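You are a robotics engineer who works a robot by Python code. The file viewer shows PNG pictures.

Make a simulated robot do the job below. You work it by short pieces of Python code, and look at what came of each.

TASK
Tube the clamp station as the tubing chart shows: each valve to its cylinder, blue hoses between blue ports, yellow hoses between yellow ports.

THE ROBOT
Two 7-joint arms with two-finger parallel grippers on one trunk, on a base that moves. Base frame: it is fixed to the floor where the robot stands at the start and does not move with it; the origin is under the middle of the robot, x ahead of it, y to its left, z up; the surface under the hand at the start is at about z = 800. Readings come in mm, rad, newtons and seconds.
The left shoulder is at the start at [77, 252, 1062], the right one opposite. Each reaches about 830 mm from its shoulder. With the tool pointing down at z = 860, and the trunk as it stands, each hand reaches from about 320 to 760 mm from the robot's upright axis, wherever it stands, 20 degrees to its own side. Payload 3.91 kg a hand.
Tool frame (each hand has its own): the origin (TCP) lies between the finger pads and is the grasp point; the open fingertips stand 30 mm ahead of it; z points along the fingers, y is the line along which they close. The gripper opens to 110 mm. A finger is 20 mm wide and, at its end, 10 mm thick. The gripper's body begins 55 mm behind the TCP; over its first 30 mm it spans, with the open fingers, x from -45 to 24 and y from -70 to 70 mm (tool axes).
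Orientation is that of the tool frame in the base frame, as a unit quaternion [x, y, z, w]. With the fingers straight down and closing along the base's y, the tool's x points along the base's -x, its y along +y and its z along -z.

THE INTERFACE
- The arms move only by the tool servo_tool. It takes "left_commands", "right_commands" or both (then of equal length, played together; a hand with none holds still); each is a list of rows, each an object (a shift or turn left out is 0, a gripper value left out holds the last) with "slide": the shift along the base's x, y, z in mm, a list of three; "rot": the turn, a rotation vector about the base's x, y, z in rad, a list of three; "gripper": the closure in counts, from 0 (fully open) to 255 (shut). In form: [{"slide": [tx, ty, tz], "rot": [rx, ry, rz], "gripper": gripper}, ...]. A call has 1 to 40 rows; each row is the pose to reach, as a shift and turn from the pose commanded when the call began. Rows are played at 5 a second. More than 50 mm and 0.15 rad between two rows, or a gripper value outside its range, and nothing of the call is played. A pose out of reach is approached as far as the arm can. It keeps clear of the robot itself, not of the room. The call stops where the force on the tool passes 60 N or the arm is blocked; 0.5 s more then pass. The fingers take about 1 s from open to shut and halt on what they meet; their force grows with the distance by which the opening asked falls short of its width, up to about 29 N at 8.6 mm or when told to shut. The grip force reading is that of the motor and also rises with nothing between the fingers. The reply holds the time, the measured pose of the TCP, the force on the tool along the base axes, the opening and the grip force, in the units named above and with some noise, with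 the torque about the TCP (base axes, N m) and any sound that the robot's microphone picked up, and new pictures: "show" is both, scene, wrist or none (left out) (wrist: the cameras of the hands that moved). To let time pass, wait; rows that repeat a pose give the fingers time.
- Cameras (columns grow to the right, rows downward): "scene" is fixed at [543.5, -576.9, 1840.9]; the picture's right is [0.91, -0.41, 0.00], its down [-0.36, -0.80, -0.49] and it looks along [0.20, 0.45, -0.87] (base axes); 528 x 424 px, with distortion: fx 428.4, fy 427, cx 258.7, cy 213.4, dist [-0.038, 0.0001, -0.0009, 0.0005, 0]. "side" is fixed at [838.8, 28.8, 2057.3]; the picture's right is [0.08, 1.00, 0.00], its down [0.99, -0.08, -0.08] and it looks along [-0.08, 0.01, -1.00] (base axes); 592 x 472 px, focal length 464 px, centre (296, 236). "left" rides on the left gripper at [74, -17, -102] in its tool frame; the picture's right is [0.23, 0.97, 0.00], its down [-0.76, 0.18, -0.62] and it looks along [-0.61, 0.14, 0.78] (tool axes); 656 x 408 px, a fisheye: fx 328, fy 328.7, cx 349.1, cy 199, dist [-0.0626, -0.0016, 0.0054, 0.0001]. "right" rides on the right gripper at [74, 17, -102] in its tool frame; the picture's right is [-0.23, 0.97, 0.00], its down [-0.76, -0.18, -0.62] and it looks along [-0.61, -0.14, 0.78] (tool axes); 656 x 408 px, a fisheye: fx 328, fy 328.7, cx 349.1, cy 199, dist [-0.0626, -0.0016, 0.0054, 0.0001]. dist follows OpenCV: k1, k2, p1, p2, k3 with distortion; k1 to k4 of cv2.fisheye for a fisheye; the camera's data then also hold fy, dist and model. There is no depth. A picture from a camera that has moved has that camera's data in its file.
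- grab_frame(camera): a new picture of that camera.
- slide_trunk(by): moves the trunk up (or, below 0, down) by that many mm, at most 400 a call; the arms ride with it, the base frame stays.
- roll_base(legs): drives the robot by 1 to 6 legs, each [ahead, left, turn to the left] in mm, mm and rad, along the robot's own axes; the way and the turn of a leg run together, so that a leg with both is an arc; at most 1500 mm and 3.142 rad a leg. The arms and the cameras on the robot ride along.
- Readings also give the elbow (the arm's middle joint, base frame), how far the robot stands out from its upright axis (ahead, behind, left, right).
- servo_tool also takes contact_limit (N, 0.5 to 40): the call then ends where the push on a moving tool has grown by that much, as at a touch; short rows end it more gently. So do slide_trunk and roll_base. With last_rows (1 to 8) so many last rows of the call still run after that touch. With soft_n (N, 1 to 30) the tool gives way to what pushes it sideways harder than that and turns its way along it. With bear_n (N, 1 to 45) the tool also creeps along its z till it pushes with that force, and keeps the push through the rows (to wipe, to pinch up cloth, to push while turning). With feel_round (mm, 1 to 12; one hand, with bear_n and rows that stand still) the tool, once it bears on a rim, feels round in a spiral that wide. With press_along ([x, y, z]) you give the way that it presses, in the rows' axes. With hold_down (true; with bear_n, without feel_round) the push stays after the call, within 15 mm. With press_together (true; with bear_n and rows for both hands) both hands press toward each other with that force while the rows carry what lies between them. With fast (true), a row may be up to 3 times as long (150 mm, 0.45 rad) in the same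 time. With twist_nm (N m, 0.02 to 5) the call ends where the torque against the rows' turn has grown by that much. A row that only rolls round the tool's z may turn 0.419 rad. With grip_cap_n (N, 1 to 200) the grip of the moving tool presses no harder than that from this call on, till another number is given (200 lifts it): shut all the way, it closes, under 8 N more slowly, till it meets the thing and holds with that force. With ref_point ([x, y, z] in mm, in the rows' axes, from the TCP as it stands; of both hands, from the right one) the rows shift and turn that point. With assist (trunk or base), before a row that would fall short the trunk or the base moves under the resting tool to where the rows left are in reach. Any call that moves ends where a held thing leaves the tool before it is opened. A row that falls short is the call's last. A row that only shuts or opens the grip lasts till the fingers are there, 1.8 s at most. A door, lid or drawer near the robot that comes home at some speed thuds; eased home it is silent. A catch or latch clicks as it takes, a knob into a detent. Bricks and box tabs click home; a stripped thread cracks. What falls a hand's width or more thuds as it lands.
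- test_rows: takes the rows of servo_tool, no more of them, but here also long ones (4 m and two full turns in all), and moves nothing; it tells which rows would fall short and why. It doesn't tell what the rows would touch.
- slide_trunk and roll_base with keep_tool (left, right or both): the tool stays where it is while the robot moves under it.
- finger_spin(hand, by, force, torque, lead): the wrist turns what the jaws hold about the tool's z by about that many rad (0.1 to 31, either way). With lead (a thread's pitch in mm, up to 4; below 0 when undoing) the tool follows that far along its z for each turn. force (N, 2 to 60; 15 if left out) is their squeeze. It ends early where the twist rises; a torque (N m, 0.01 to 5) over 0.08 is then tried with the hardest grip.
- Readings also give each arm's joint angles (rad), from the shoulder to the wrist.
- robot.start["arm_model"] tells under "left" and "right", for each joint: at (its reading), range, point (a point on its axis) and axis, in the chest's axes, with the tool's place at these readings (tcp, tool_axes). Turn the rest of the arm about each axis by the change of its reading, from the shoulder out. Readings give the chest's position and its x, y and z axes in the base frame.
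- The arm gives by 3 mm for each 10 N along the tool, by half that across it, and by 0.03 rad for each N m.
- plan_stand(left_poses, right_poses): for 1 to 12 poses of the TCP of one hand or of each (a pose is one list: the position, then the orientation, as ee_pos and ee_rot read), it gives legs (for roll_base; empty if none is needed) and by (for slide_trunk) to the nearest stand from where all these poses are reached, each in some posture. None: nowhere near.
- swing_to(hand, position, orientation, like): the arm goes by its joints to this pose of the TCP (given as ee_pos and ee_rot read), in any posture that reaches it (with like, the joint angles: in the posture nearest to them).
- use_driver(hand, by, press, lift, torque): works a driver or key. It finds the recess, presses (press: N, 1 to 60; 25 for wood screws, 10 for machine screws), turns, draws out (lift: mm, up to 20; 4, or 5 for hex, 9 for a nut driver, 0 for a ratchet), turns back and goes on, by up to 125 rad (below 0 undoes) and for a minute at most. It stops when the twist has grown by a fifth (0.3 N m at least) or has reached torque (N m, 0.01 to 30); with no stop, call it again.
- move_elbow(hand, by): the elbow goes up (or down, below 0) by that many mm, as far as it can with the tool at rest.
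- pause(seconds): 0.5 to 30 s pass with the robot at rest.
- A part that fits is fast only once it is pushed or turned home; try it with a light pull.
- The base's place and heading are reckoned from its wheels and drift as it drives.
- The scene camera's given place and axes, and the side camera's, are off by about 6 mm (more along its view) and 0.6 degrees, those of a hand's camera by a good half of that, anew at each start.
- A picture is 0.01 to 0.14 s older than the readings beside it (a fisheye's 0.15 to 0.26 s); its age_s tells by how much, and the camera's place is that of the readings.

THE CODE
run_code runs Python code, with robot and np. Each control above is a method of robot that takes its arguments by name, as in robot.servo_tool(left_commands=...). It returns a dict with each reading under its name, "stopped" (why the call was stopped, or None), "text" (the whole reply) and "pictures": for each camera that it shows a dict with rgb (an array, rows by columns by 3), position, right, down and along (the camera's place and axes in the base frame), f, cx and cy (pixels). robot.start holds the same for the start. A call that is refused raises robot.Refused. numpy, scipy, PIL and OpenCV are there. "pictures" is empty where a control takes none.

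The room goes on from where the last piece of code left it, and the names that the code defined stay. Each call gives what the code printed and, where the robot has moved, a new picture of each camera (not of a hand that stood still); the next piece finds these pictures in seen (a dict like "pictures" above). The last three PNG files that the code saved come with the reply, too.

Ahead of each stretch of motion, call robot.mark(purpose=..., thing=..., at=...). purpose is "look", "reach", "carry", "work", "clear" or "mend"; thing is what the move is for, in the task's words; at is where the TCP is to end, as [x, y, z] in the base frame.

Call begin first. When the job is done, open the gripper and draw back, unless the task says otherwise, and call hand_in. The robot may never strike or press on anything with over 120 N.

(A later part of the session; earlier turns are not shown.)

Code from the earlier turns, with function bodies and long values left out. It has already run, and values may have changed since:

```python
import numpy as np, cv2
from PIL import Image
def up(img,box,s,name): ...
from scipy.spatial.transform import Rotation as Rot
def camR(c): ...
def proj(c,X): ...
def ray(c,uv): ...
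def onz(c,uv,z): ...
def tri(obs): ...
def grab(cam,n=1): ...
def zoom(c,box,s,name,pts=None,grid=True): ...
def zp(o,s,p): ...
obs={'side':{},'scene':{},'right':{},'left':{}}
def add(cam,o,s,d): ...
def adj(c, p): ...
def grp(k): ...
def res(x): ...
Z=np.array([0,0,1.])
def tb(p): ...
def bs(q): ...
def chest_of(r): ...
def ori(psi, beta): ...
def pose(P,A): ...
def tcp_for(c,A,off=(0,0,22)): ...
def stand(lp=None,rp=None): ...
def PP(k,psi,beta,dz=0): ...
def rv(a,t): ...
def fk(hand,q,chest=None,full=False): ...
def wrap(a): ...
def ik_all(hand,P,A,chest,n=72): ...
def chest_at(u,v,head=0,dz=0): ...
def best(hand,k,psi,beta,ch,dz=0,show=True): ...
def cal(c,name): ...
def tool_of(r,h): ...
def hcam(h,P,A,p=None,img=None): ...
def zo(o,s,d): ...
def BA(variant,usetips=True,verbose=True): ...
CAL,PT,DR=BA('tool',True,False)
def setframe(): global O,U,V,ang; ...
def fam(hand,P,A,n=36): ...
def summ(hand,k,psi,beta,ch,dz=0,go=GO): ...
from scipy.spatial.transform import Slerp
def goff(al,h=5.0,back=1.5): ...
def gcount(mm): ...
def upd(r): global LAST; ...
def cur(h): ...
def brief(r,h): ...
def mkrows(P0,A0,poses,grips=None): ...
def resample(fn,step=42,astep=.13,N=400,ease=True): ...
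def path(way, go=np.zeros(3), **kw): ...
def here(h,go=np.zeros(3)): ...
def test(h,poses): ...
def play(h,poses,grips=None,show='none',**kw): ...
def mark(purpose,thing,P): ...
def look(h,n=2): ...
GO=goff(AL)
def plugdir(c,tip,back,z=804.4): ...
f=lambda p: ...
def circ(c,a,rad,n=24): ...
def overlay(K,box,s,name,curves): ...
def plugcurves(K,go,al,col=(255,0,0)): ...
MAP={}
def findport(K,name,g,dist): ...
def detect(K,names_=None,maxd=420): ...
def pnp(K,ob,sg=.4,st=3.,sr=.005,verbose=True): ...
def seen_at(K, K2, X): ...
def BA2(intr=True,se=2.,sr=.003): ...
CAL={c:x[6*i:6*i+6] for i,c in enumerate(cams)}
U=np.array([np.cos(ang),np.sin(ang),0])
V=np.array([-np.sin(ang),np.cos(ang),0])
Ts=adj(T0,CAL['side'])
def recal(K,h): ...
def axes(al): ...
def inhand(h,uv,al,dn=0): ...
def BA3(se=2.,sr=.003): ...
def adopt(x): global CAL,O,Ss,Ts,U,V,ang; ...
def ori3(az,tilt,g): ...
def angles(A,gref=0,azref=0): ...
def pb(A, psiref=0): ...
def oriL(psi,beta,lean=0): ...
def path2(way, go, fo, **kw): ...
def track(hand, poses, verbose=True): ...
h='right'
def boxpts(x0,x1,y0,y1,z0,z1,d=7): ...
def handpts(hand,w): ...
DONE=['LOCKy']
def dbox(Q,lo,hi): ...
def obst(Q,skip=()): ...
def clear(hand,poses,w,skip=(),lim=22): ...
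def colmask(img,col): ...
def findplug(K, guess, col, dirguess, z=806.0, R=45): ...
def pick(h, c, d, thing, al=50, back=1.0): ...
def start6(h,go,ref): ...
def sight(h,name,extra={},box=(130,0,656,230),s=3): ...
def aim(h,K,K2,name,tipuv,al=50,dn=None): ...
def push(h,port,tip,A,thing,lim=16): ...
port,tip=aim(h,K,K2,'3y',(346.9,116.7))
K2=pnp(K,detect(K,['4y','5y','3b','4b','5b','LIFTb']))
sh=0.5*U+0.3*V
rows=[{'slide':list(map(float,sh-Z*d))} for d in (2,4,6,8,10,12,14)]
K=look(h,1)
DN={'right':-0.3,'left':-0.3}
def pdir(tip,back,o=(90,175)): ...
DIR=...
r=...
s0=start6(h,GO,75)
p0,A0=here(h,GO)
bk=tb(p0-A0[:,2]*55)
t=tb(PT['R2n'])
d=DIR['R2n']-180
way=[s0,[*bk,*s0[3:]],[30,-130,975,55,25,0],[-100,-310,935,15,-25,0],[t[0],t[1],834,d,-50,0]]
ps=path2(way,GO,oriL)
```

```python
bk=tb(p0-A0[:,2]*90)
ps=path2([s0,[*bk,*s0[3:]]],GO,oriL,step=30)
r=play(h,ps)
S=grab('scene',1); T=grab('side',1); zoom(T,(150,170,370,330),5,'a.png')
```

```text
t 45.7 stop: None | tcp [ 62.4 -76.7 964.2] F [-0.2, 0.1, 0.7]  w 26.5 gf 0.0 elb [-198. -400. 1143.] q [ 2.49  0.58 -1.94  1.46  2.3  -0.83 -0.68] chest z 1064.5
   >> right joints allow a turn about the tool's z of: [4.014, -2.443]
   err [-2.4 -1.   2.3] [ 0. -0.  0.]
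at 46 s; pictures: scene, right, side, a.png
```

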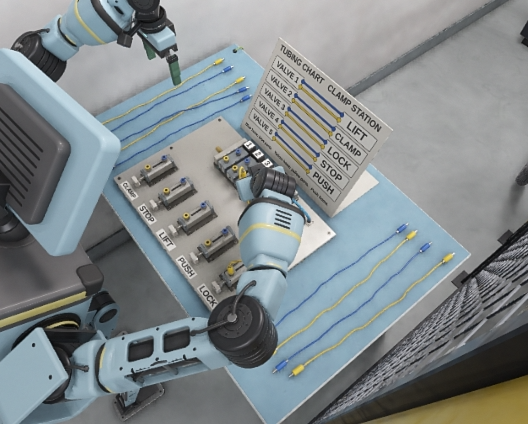

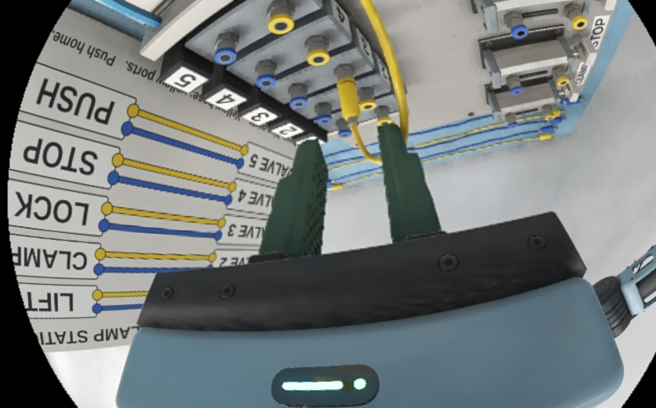

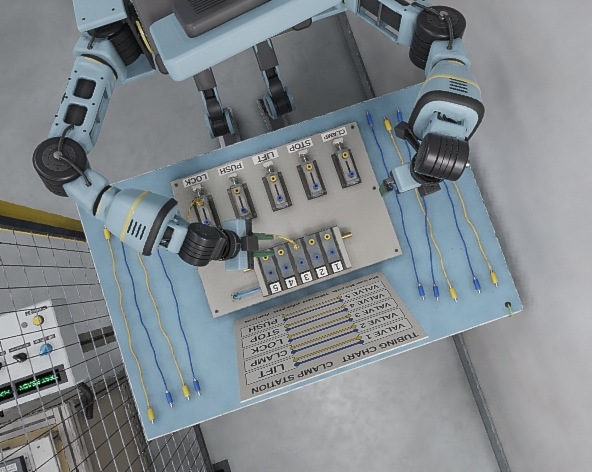

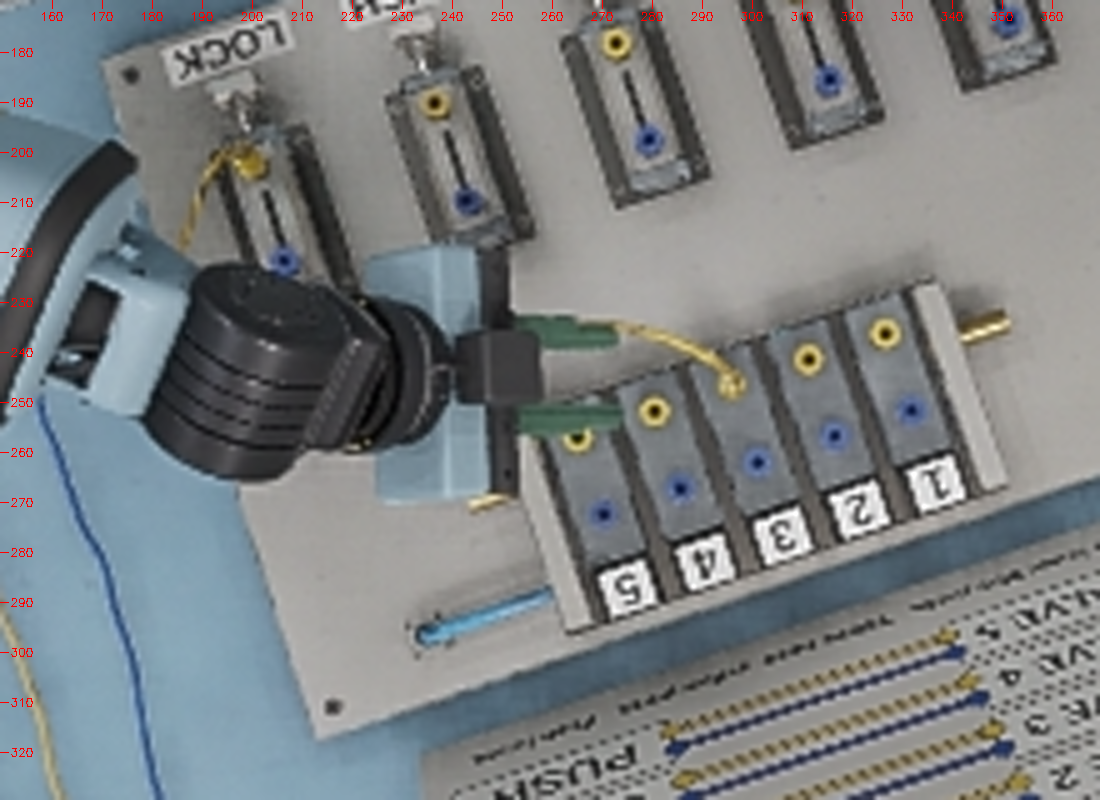

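```python
s0=start6(h,GO,75)
way=[s0,[40,-130,978,58,27,0],[-100,-310,940,15,-25,0],[t[0]-3,t[1],834,d,-50,0]]
ps=path2(way,GO,oriL); ok=test(h,ps); clear(h,ps,28)
if ok:
    mark('reach','blue hose, near plug',ps[-1][0]-Z*28)
    r=play(h,ps,[gcount(28)]*len(ps))
    K=look(h); c,d=findplug(K,t,'b',180); zoom(K,(250,60,470,280),4,'a.png',proj(K,[bs(c)]))
```

```text
test 17 every row is in reach
clearance {}
t 49.6 stop: None | tcp [-128.2 -361.7  855.3] F [0.0, 0.4, -0.7]  w 28.4 gf 0.1 elb [-244. -477. 1093.] q [ 2.36  0.86 -2.17  1.45  2.2  -1.94  0.51] chest z 1066.9
   >> right joints allow a turn about the tool's z of: [2.618, -3.491]
   err [ 1.1 -0.6 -0.2] [0.002 0.004 0.003]
plug at [-146.1 -360.9] dir 179.5 / 179.2 len 29.5 wid 13.0
at 50 s; pictures: scene, right, side, a.png
```

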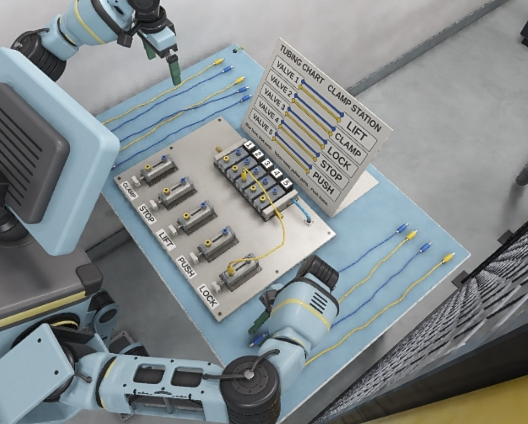

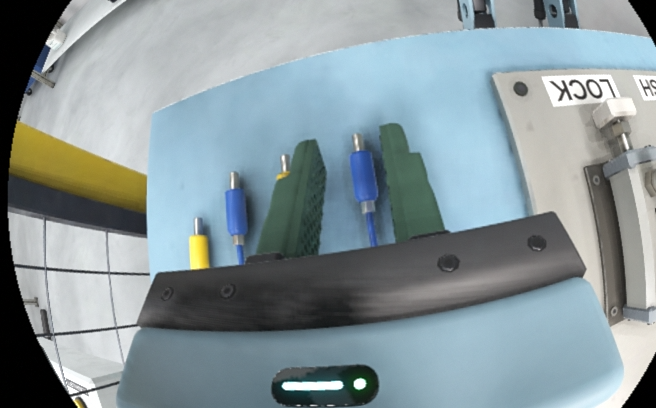

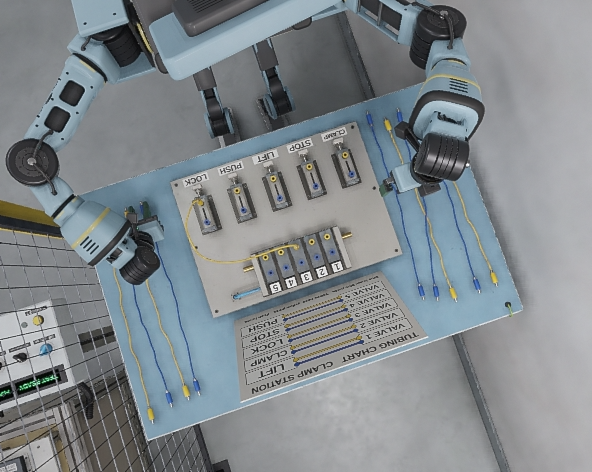

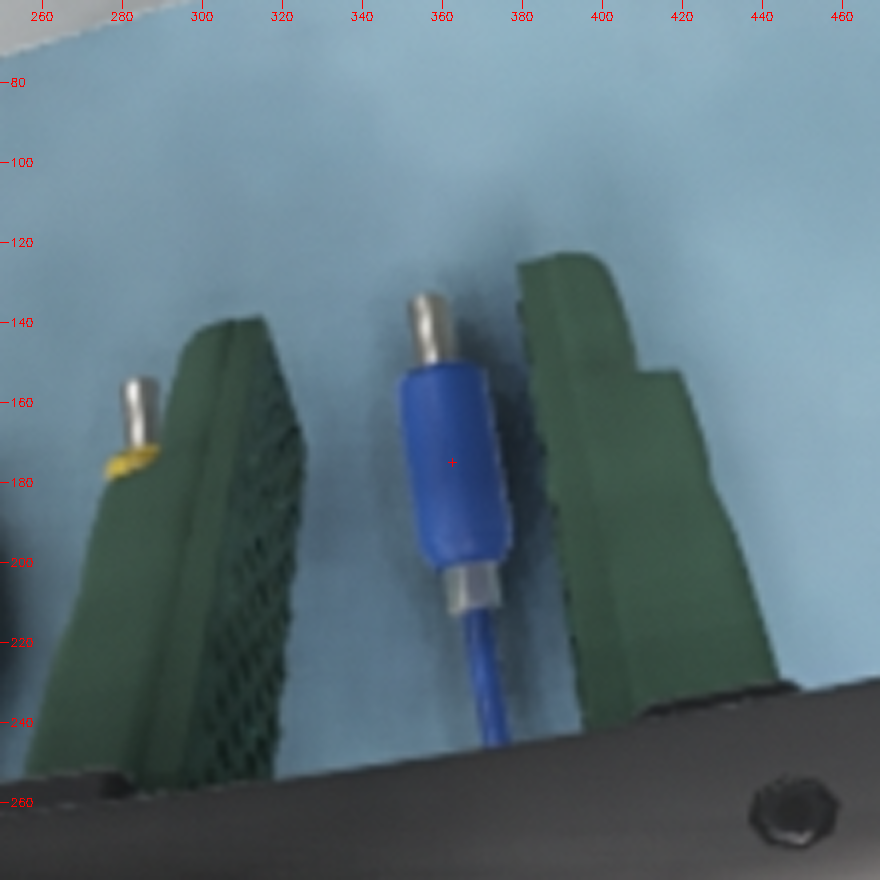

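```python
def pick(h,c,d,thing,al=50,back=1.5):
    go=goff(al); A=ori3(d,al,180); dv=np.array([np.cos(np.radians(d)),np.sin(np.radians(d)),0])
    c=bs(np.array(c)+dv*0.0); p0,A0=here(h,go); P1=c-A@go; P0=cur(h)[0]; H=p0[2]-c[2]
    sl=Slerp([0,1],Rot.from_matrix([A0,A])); ps=[]
    hs=list(np.linspace(H,5,max(2,int(np.ceil((H-5)/5))+1))[1:])
    for i,z in enumerate(hs):
        f=min(1,(i+1)/max(1,len(hs)-2)); Ai=sl(f).as_matrix(); p=p0+(c-p0)*f; p[2]=c[2]+z; ps.append((p-Ai@go,Ai))
    ps+=[(P1+Z*z,A) for z in (2,0,-2,-4,-6,-5.3)]
    rows=mkrows(P0,A0,ps); rows.append(dict(rows[-1],gripper=255))
    mark('reach',thing,P1)
    r=upd(robot.servo_tool(**{h+'_commands':rows},contact_limit=3,last_rows=2)); brief(r,h)
    print('grasp at',tb(here(h,go)[0]).round(1))
    K=look(h,1); overlay(K,(310,100,400,220),5,'a.png',plugcurves(K,go-axes(al)[0]*2,al))
    return r
r=pick(h,c,d,'blue hose, near plug')
s0=start6(h,GO,0); q=MAP['LOCKb']
way=[s0,[s0[0]-12,s0[1],842,0,-46,0],[-232,-338,905,-3,-17,0],[-150,-262,950,-25,15,0],[q[0]-8,q[1]+4,q[2]+72,-42,37,0],[q[0],q[1],q[2]+42,-42,40,0],[q[0],q[1],q[2]+32,-42,40,0]]
ps=path2(way,GO,oriL); track(h,ps); ok=test(h,ps); clear(h,ps+[(ps[-1][0]-Z*20,ps[-1][1])],13,skip=['LOCKb'])
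```

```text
t 52.4 stop: None | tcp [-126.9 -361.3  828.1] F [-0.1, -0.5, 1.0]  w 11.5 gf 29.1 elb [-240. -472. 1082.] q [ 2.3   0.84 -2.18  1.41  2.18 -1.89  0.49] chest z 1069.4
   >> right joints allow a turn about the tool's z of: [2.618, -3.491]
   >> a touch in row 9; it went on from row 11
grasp at [-144.5 -361.   806.6]
0: elb [-248. -479. 1105.] mg 0.15 jump 0.12 q [ 2.4  0.9 -2.3  1.5  2.2 -1.9  0.5]
3: elb [-360. -548. 1123.] mg 0.20 jump 0.18 q [ 2.8  1.2 -2.2  2.1  2.1 -1.8  0.8]
6: elb [-387. -562. 1096.] mg 0.16 jump 0.12 q [ 2.6  1.4 -1.7  2.3  1.9 -1.7  1.2]
9: elb [-331. -534. 1125.] mg 0.13 jump 0.16 q [ 2.6  1.2 -1.7  2.4  1.7 -1.7  1.6]
12: elb [-236. -457. 1134.] mg 0.21 jump 0.14 q [ 2.4  0.8 -1.6  2.3  1.4 -1.8  2.1]
15: elb [-194. -406. 1108.] mg 0.15 jump 0.05 q [ 2.3  0.6 -1.8  2.2  1.1 -1.9  2.2]
test 16 every row is in reach
clearance {('fing', 'plugs'): (6.0, 16), ('fing', 'cyl'): (14.9, 16), ('fing', 'ports'): (20.8, 16)}
at 52 s; pictures: scene, right, side, a.png
```

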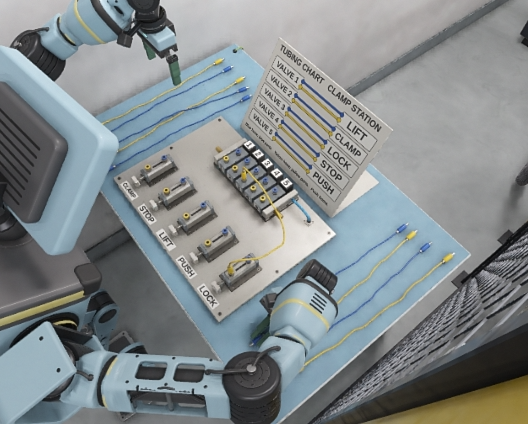

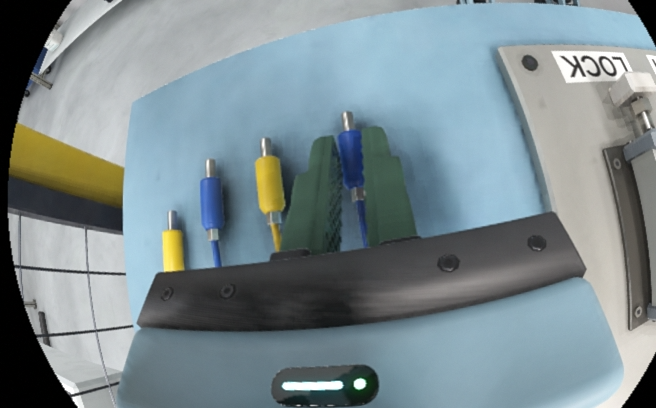

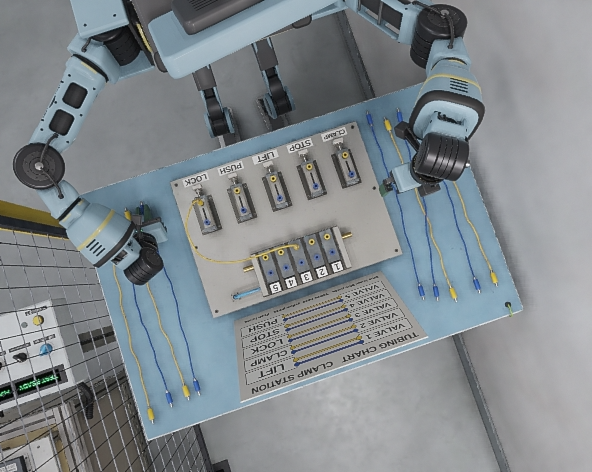

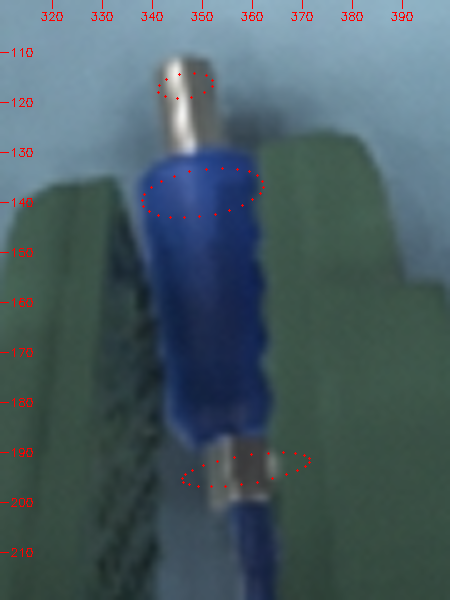

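```python
way=[s0,[s0[0]-12,s0[1],842,0,-46,0],[-232,-338,905,-3,-17,0],[-150,-262,955,-28,15,0],[q[0]-8,q[1]+4,q[2]+75,-53,37,0],[q[0],q[1],q[2]+43,-55,40,0],[q[0],q[1],q[2]+33,-55,40,0]]
ps=path2(way,GO,oriL); ok=test(h,ps); clear(h,ps+[(ps[-1][0]-Z*20,ps[-1][1])],26,skip=['LOCKb'])
def sight(h,name,extra={},box=(100,0,656,230),s=2.5,drop=()):
    K=look(h,1); K=look(h,2); ob=detect(K); ob.update(extra)
    for k in list(ob):
        if k in drop or k in DONE: ob.pop(k)
    K2=pnp(K,ob) if len(ob) else K
    im=zoom(K,box,s,None,list(ob.values()))
    for k,q in MAP.items():
        X=bs(q)
        if (X-K2['position'])@K2['along']>30:
            p=(proj(K2,X)[0]-box[:2]+.5)*s; cv2.circle(im,(int(p[0]),int(p[1])),2,(0,255,0),-1)
    Image.fromarray(im).save('b.png'); zoom(K,(315,80,385,150),10,'a.png')
    return K,K2,ob
if ok:
    mark('carry','blue hose to LOCK blue port',ps[-1][0]-Z*20)
    r=play(h,ps)
    K,K2,ob=sight(h,'LOCKb')
```

```text
test 17 every row is in reach
clearance {('fing', 'plugs'): (7.2, 17), ('fing', 'cyl'): (15.9, 17), ('fing', 'ports'): (19.3, 17)}
t 56.4 stop: None | tcp [ -59.7 -178.6  912.4] F [-0.4, -0.2, 1.7]  w 11.4 gf 29.1 elb [-188. -363. 1165.] q [ 2.52  0.45 -2.02  2.03  1.34 -1.74  2.48] chest z 1069.7
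   >> right joints allow a turn about the tool's z of: [0.524, -5.411]
   err [-0.3  3.9 -0.9] [-0.004 -0.003  0.001]
pnp shift [-0.61 -0.8  -1.46] rot [ 0.0002 -0.0007 -0.0007] {'5y': [-0.0, -0.0]}
at 56 s; pictures: scene, right, side, b.png, a.png
```

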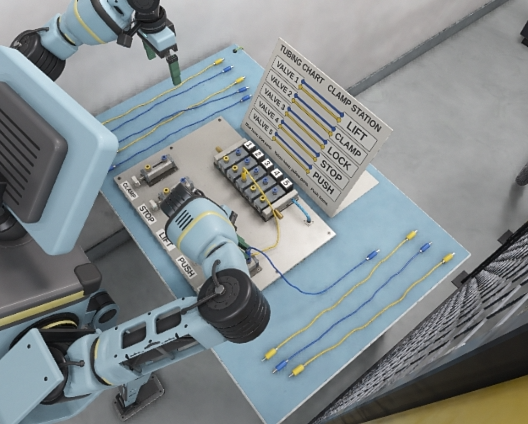

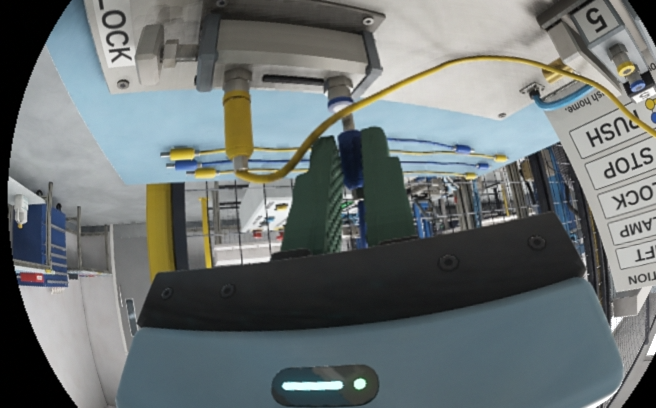

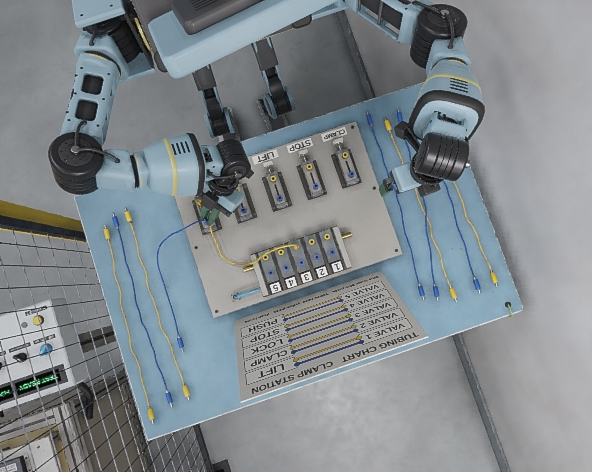

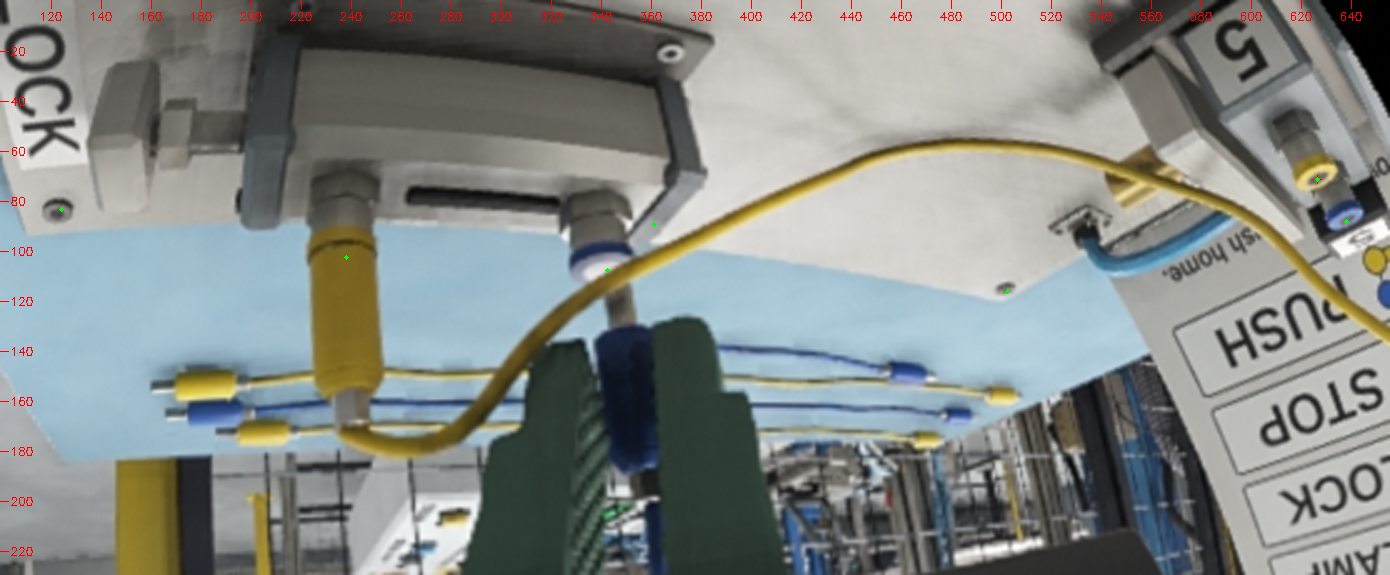

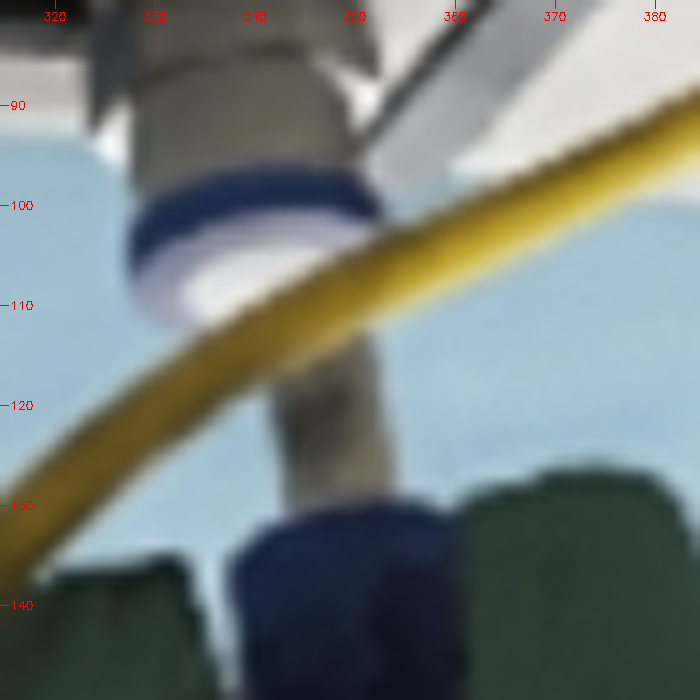

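```python
T=adj(grab('side',4),CAL['side']); S=adj(grab('scene',4),CAL['scene'])
a=zoom(T,(185,190,255,270),10,None,proj(T,[PT['LOCKb'],PT['LOCKb']+Z*15])); b=zoom(S,(225,225,295,305),10,None,proj(S,[PT['LOCKb'],PT['LOCKb']+Z*15]))
Image.fromarray(np.hstack([a,b])).save('a.png')
K=look(h,2)
ob={'snr':zp((100,0),2.5,(58,210)),'sfr':zp((100,0),2.5,(1004,289)),'LOCKb':np.array([340.6,107.7]),'5y':ob['5y'],'5b':zp((100,0),2.5,(1345,217))}
K2=pnp(K,ob)
overlay(K2,(210,70,420,200),7,'b.png',[(circ(PT['LOCKb'],Z,6.7),(255,0,0)),(circ(PT['LOCKb'],Z,3.3,12),(255,0,0)),(circ(PT['LOCKy'],Z,6.7),(255,0,0))])
```

```text
pnp shift [ 0.31 -0.43 -1.78] rot [-0.0022 -0.0006  0.0005] {'snr': [-0.2, -0.1], 'sfr': [0.6, -0.0], 'LOCKb': [0.1, 0.1], '5y': [-0.6, -0.7], '5b': [0.0, 0.9]}
at 56 s; pictures: a.png, b.png
```

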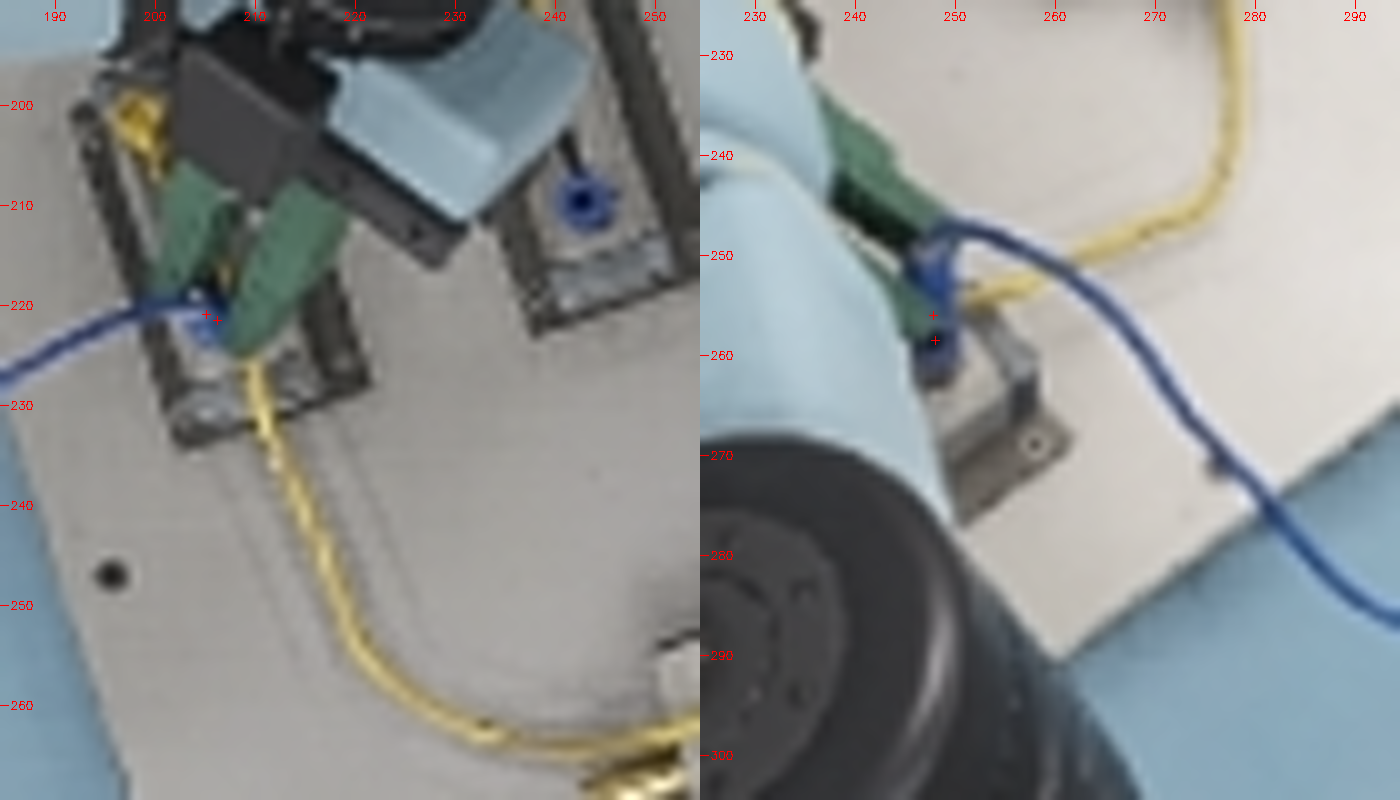

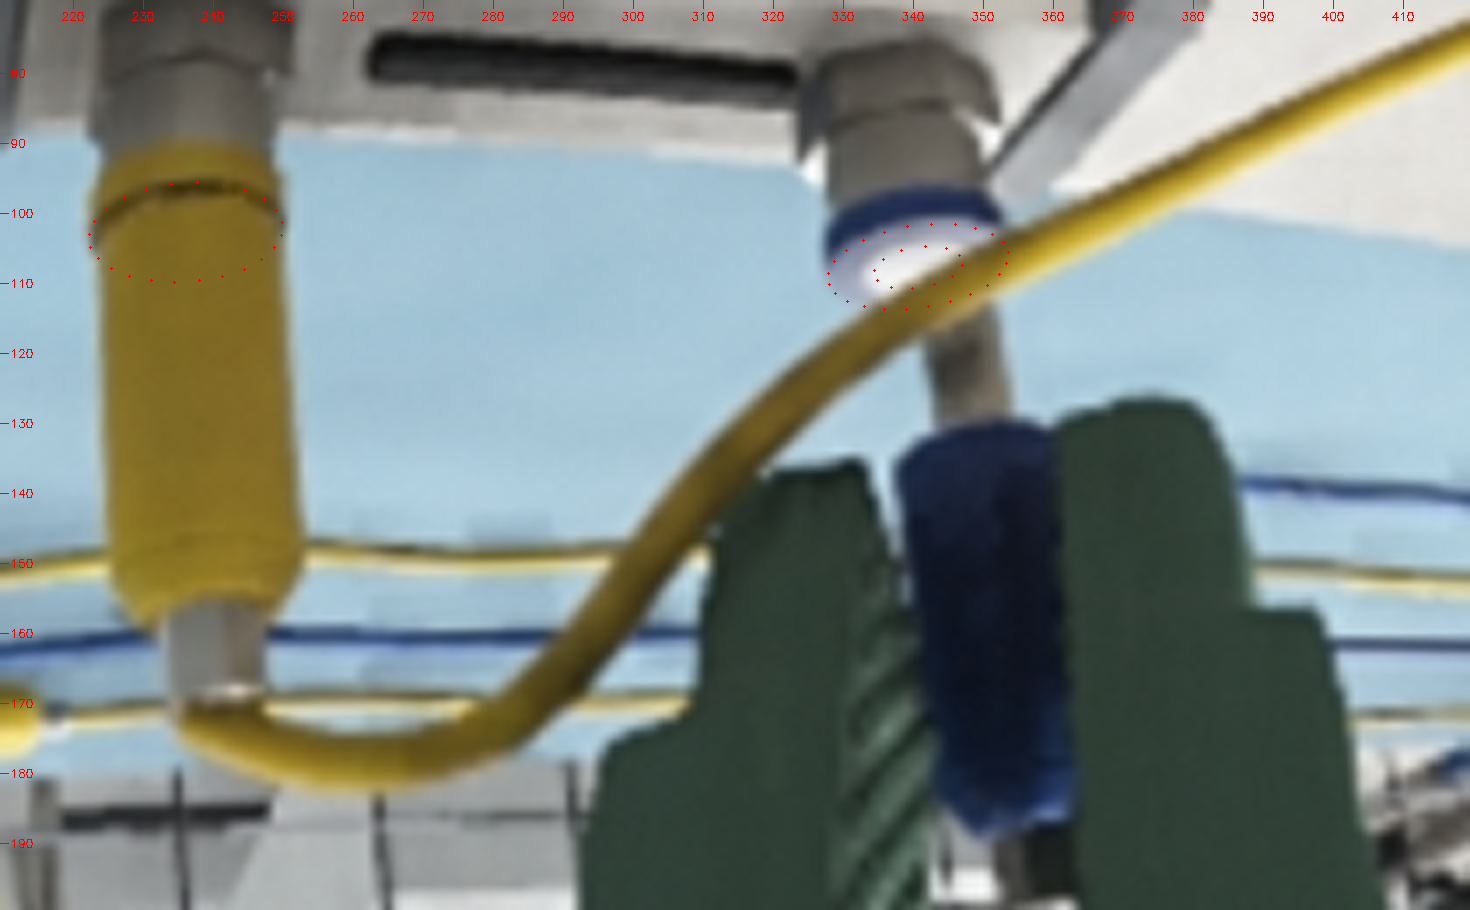

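```python
port,tip=aim(h,K,K2,'LOCKb',(346.4,113.6))
hc=np.array([zp((210,70),7,p) for p in [(560,700),(640,580),(730,455),(840,355),(940,295),(1050,235),(1200,165),(1400,75)]])
from scipy.interpolate import interp1d
hi=interp1d(np.arange(len(hc)),hc,axis=0)(np.linspace(0,len(hc)-1,200))
for p in [(226,265),(255,370),(264,420),(285,480)]:
    uv=zp((185,190),10,p); L=np.array([onz(T,uv,z)[0] for z in np.arange(820,910,.5)]); pr=proj(K2,L)
    dd=np.linalg.norm(pr[:,None]-hi[None],axis=2).min(1); i=dd.argmin(); print((tb(L[i])-MAP['LOCKb']).round(1),dd[i].round(1))
print(proj(T,PT['LOCKb']),obs['side']['LOCKb'])
```

```text
tip in tool [11.26  0.08 47.31] tip - port [1.24 2.79 4.82]
[-10.9   8.2  12.3] 0.4
[14.8  4.8 -4.2] 0.2
[ 26.9   2.  -11.7] 0.4
[ 42.6   1.2 -20.7] 0.3
[[206.2525443 221.5937463]] [206.42857143 221.71428571]
at 56 s; pictures: none, as the robot has not moved
```

```python
A=cur(h)[1]
ps=[(tcp_for(port+Z*d+V*e,A,tip),A) for d,e in ((3,.8),(1.5,0),(-1,0),(-4,0),(-7,0))]
mark('work','blue hose into LOCK blue port',tcp_for(port-Z*12,A,tip))
r=upd(robot.servo_tool(right_commands=mkrows(*cur(h),ps),contact_limit=8)); brief(r,h)
print('tip - port',(tb(here(h,tip)[0])-tb(port)).round(2))
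K=look(h,1); zoom(K,(260,80,420,200),8,'a.png')
```

```text
t 58.0 stop: stopped in row 5 (right hand): the force on the tool changed by as much as was asked; the commanded pose now lies on the row's line, as far along as the tool got | tcp [ -61.  -185.4  907.5] F [0.8, -0.1, -0.1]  w 11.4 gf 28.9 elb [-189. -369. 1166.] q [ 2.52  0.47 -2.02  2.04  1.33 -1.74  2.48] chest z 1069.6
   >> right joints allow a turn about the tool's z of: [0.524, -5.411]
   >> stopped in row 5 (right hand): the force on the tool changed by as much as was asked; the commanded pose now lies on the row's line, as far along as the tool got
tip - port [-0.1  -3.99 -0.08]
at 58 s; pictures: scene, right, side, a.png
```

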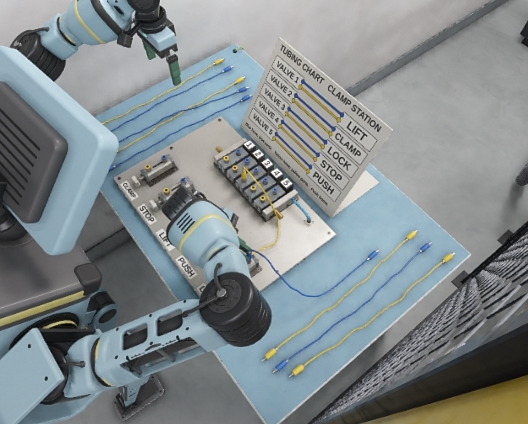

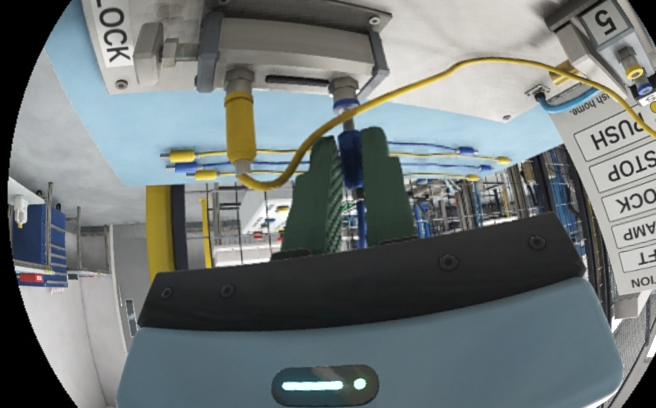

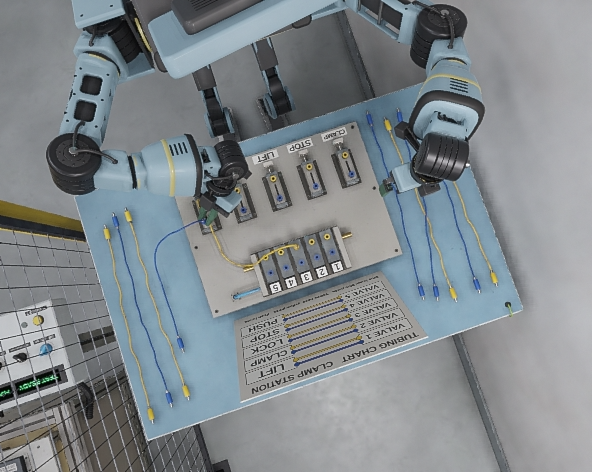

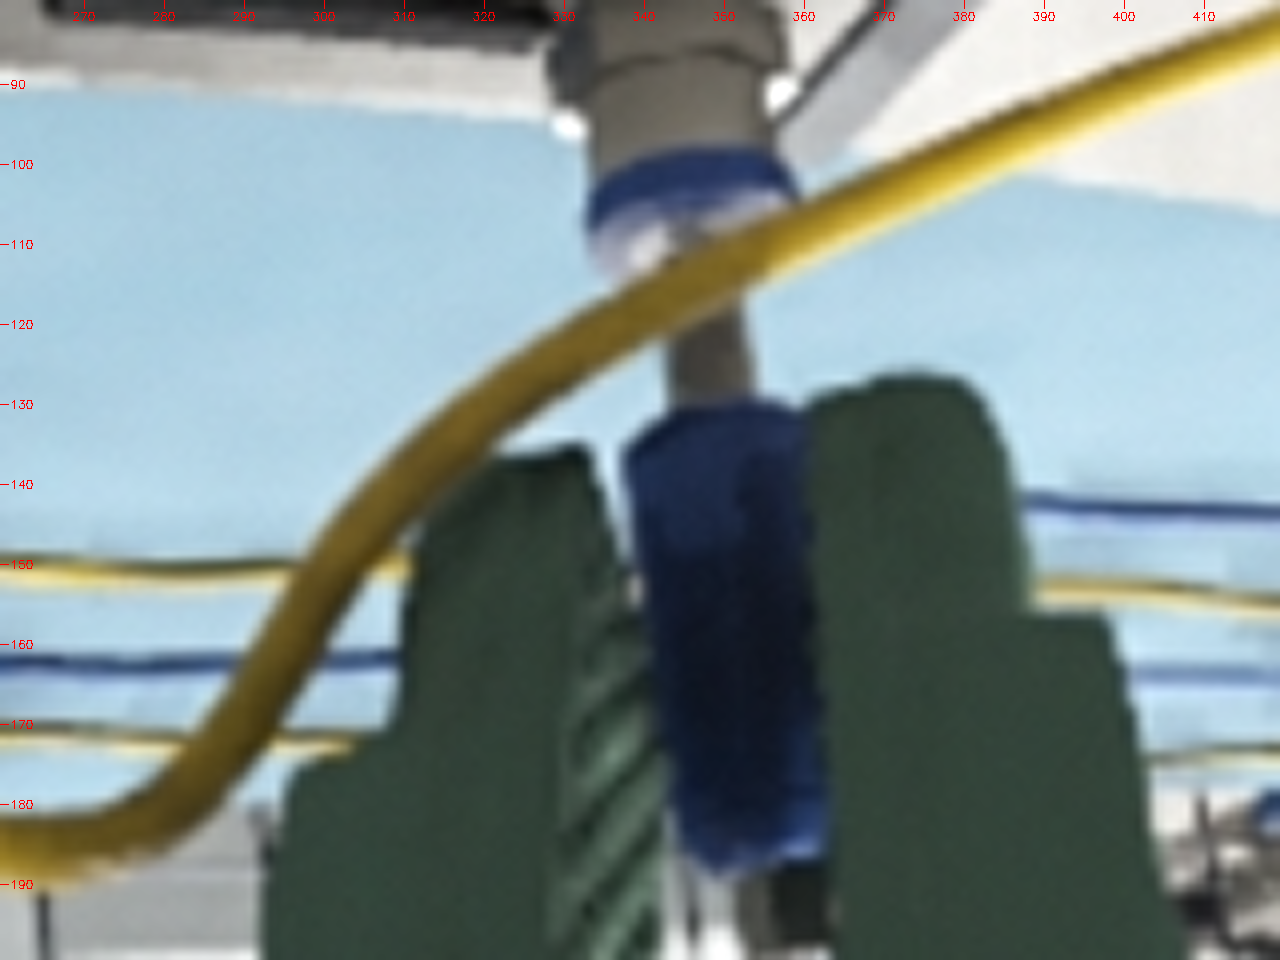

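```python
Kp=K2
for kk in (Kp,K):
    P,A=kk['tool']; print((A.T@(kk['given']['position']-P)).round(2), tb(kk['given']['position']).round(1))
im=zoom(K,(100,0,656,230),2.8,'b.png',proj(K,[PT[k] for k in ('snr','sfr','5y','5b','LOCKb')]))
K=look(h,3); zoom(K,(320,85,375,140),14,'a.png')
```

```text
[  75.2    16.15 -100.03] [-116.5  -69.4  940.1]
[  74.43   16.69 -101.87] [-117.7  -75.3  937.1]
at 58 s; pictures: b.png, a.png
```

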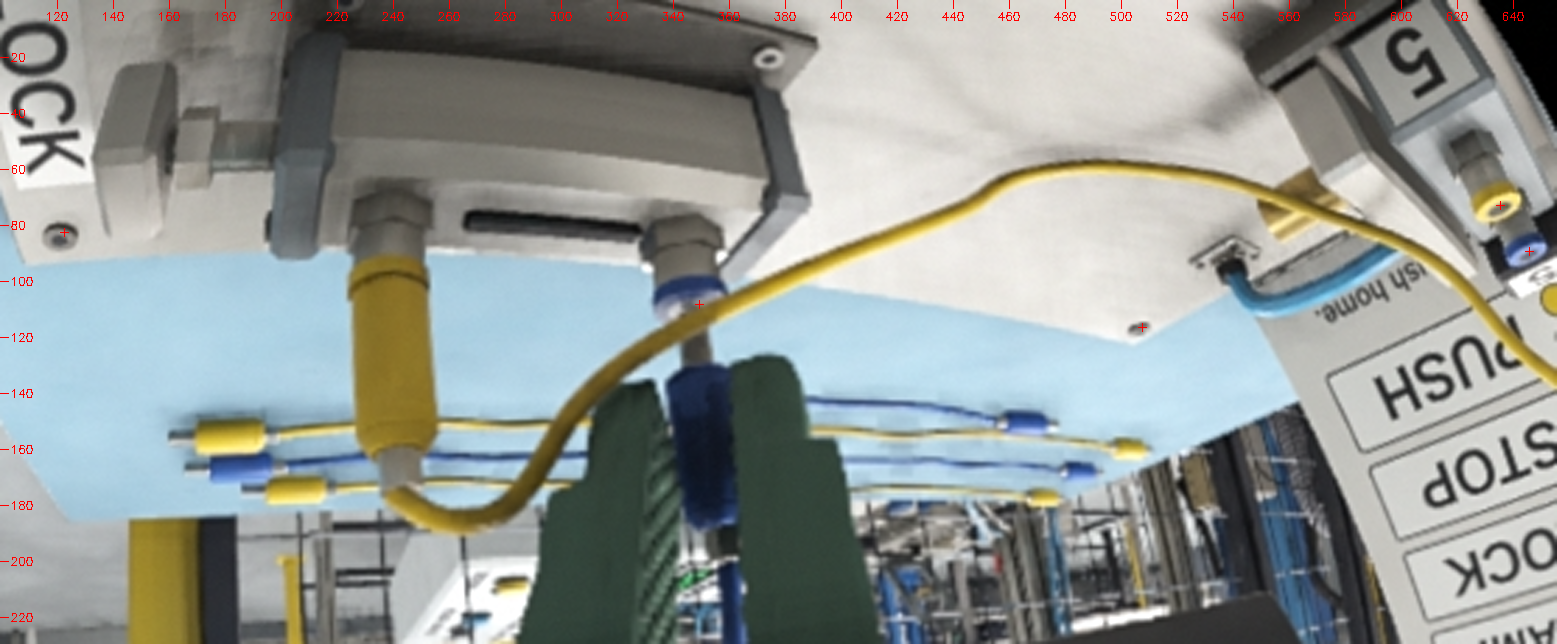

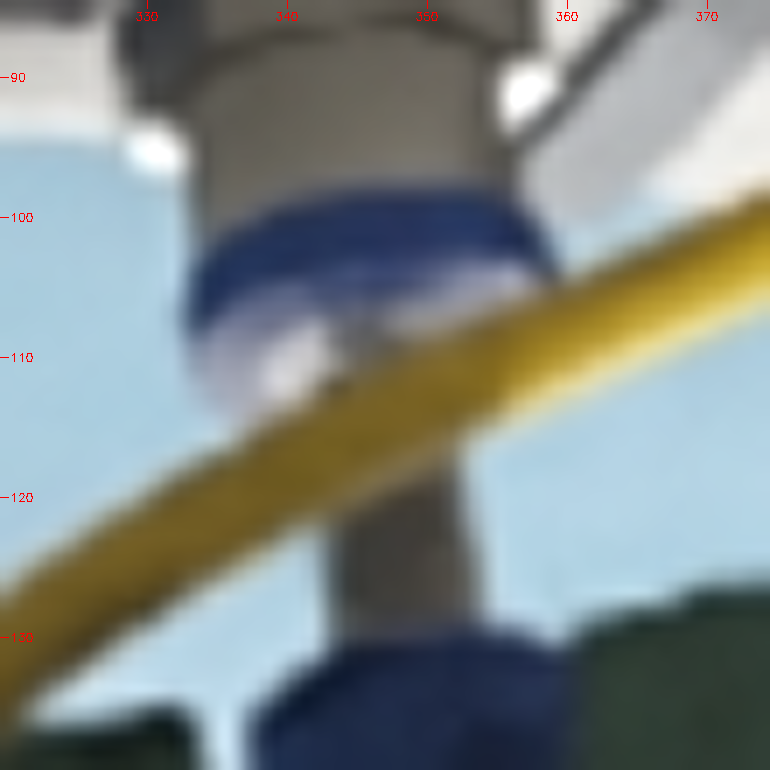

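```python
ob=zo((100,0),2.8,{'snr':(60,236),'sfr':(1139,328),'5y':(1498,207),'5b':(1527,252),'LOCKy':(388,296)}); ob['LOCKb']=np.array([346.0,109.9])
K2=pnp(K,ob); port,tip=aim(h,K,K2,'LOCKb',(346.4,113.6))
overlay(K2,(210,70,420,200),7,'b.png',[(circ(PT['LOCKb'],Z,6.7),(255,0,0)),(circ(PT['LOCKb'],Z,3.3,12),(255,0,0)),(circ(PT['LOCKy'],Z,6.7),(255,0,0))]);
```

```text
pnp shift [ 1.55  1.41 -0.84] rot [-0.0025 -0.0021  0.0001] {'snr': [-0.0, 0.4], 'sfr': [0.1, -0.1], '5y': [-0.2, -0.1], '5b': [-0.0, 0.4], 'LOCKy': [-0.2, -0.5], 'LOCKb': [0.4, 0.1]}
tip in tool [11.26  0.08 47.31] tip - port [ 0.91 -2.26  0.85]
at 58 s; pictures: b.png
```

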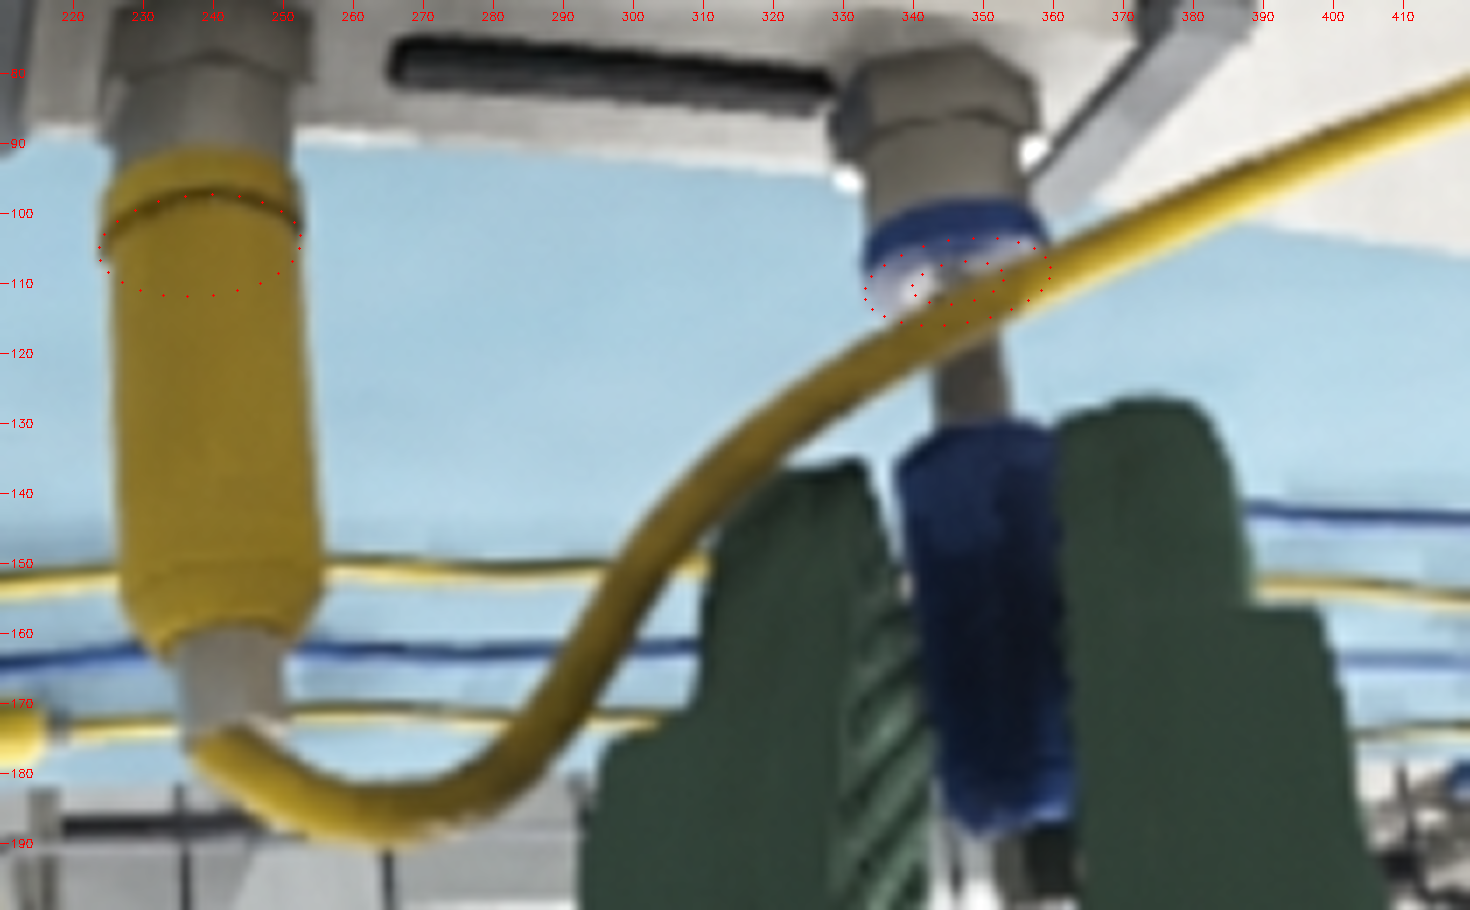

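```python
mark('mend','blue hose into LOCK blue port',tcp_for(port-Z*12,A,tip))
ps=[(tcp_for(port+Z*d+V*e,A,tip),A) for d,e in ((2.2,-1),(2.2,0.3),(2,0.3),(0,.3),(-2,.3),(-4,.3),(-7,.3))]
r=upd(robot.servo_tool(right_commands=mkrows(*cur(h),ps),contact_limit=8)); brief(r,h)
print('tip - port',(tb(here(h,tip)[0])-tb(port)).round(2))
K=look(h,1); zoom(K,(260,80,420,200),8,'a.png')
```

```text
t 59.8 stop: None | tcp [ -61.  -180.9  903.5] F [2.7, 0.3, 4.6]  w 11.4 gf 29.3 elb [-188. -364. 1158.] q [ 2.5   0.46 -2.02  2.05  1.31 -1.74  2.5 ] chest z 1069.7
   >> right joints allow a turn about the tool's z of: [0.524, -5.411]
tip - port [ 1.32  2.01 -2.98]
at 60 s; pictures: scene, right, side, a.png
```

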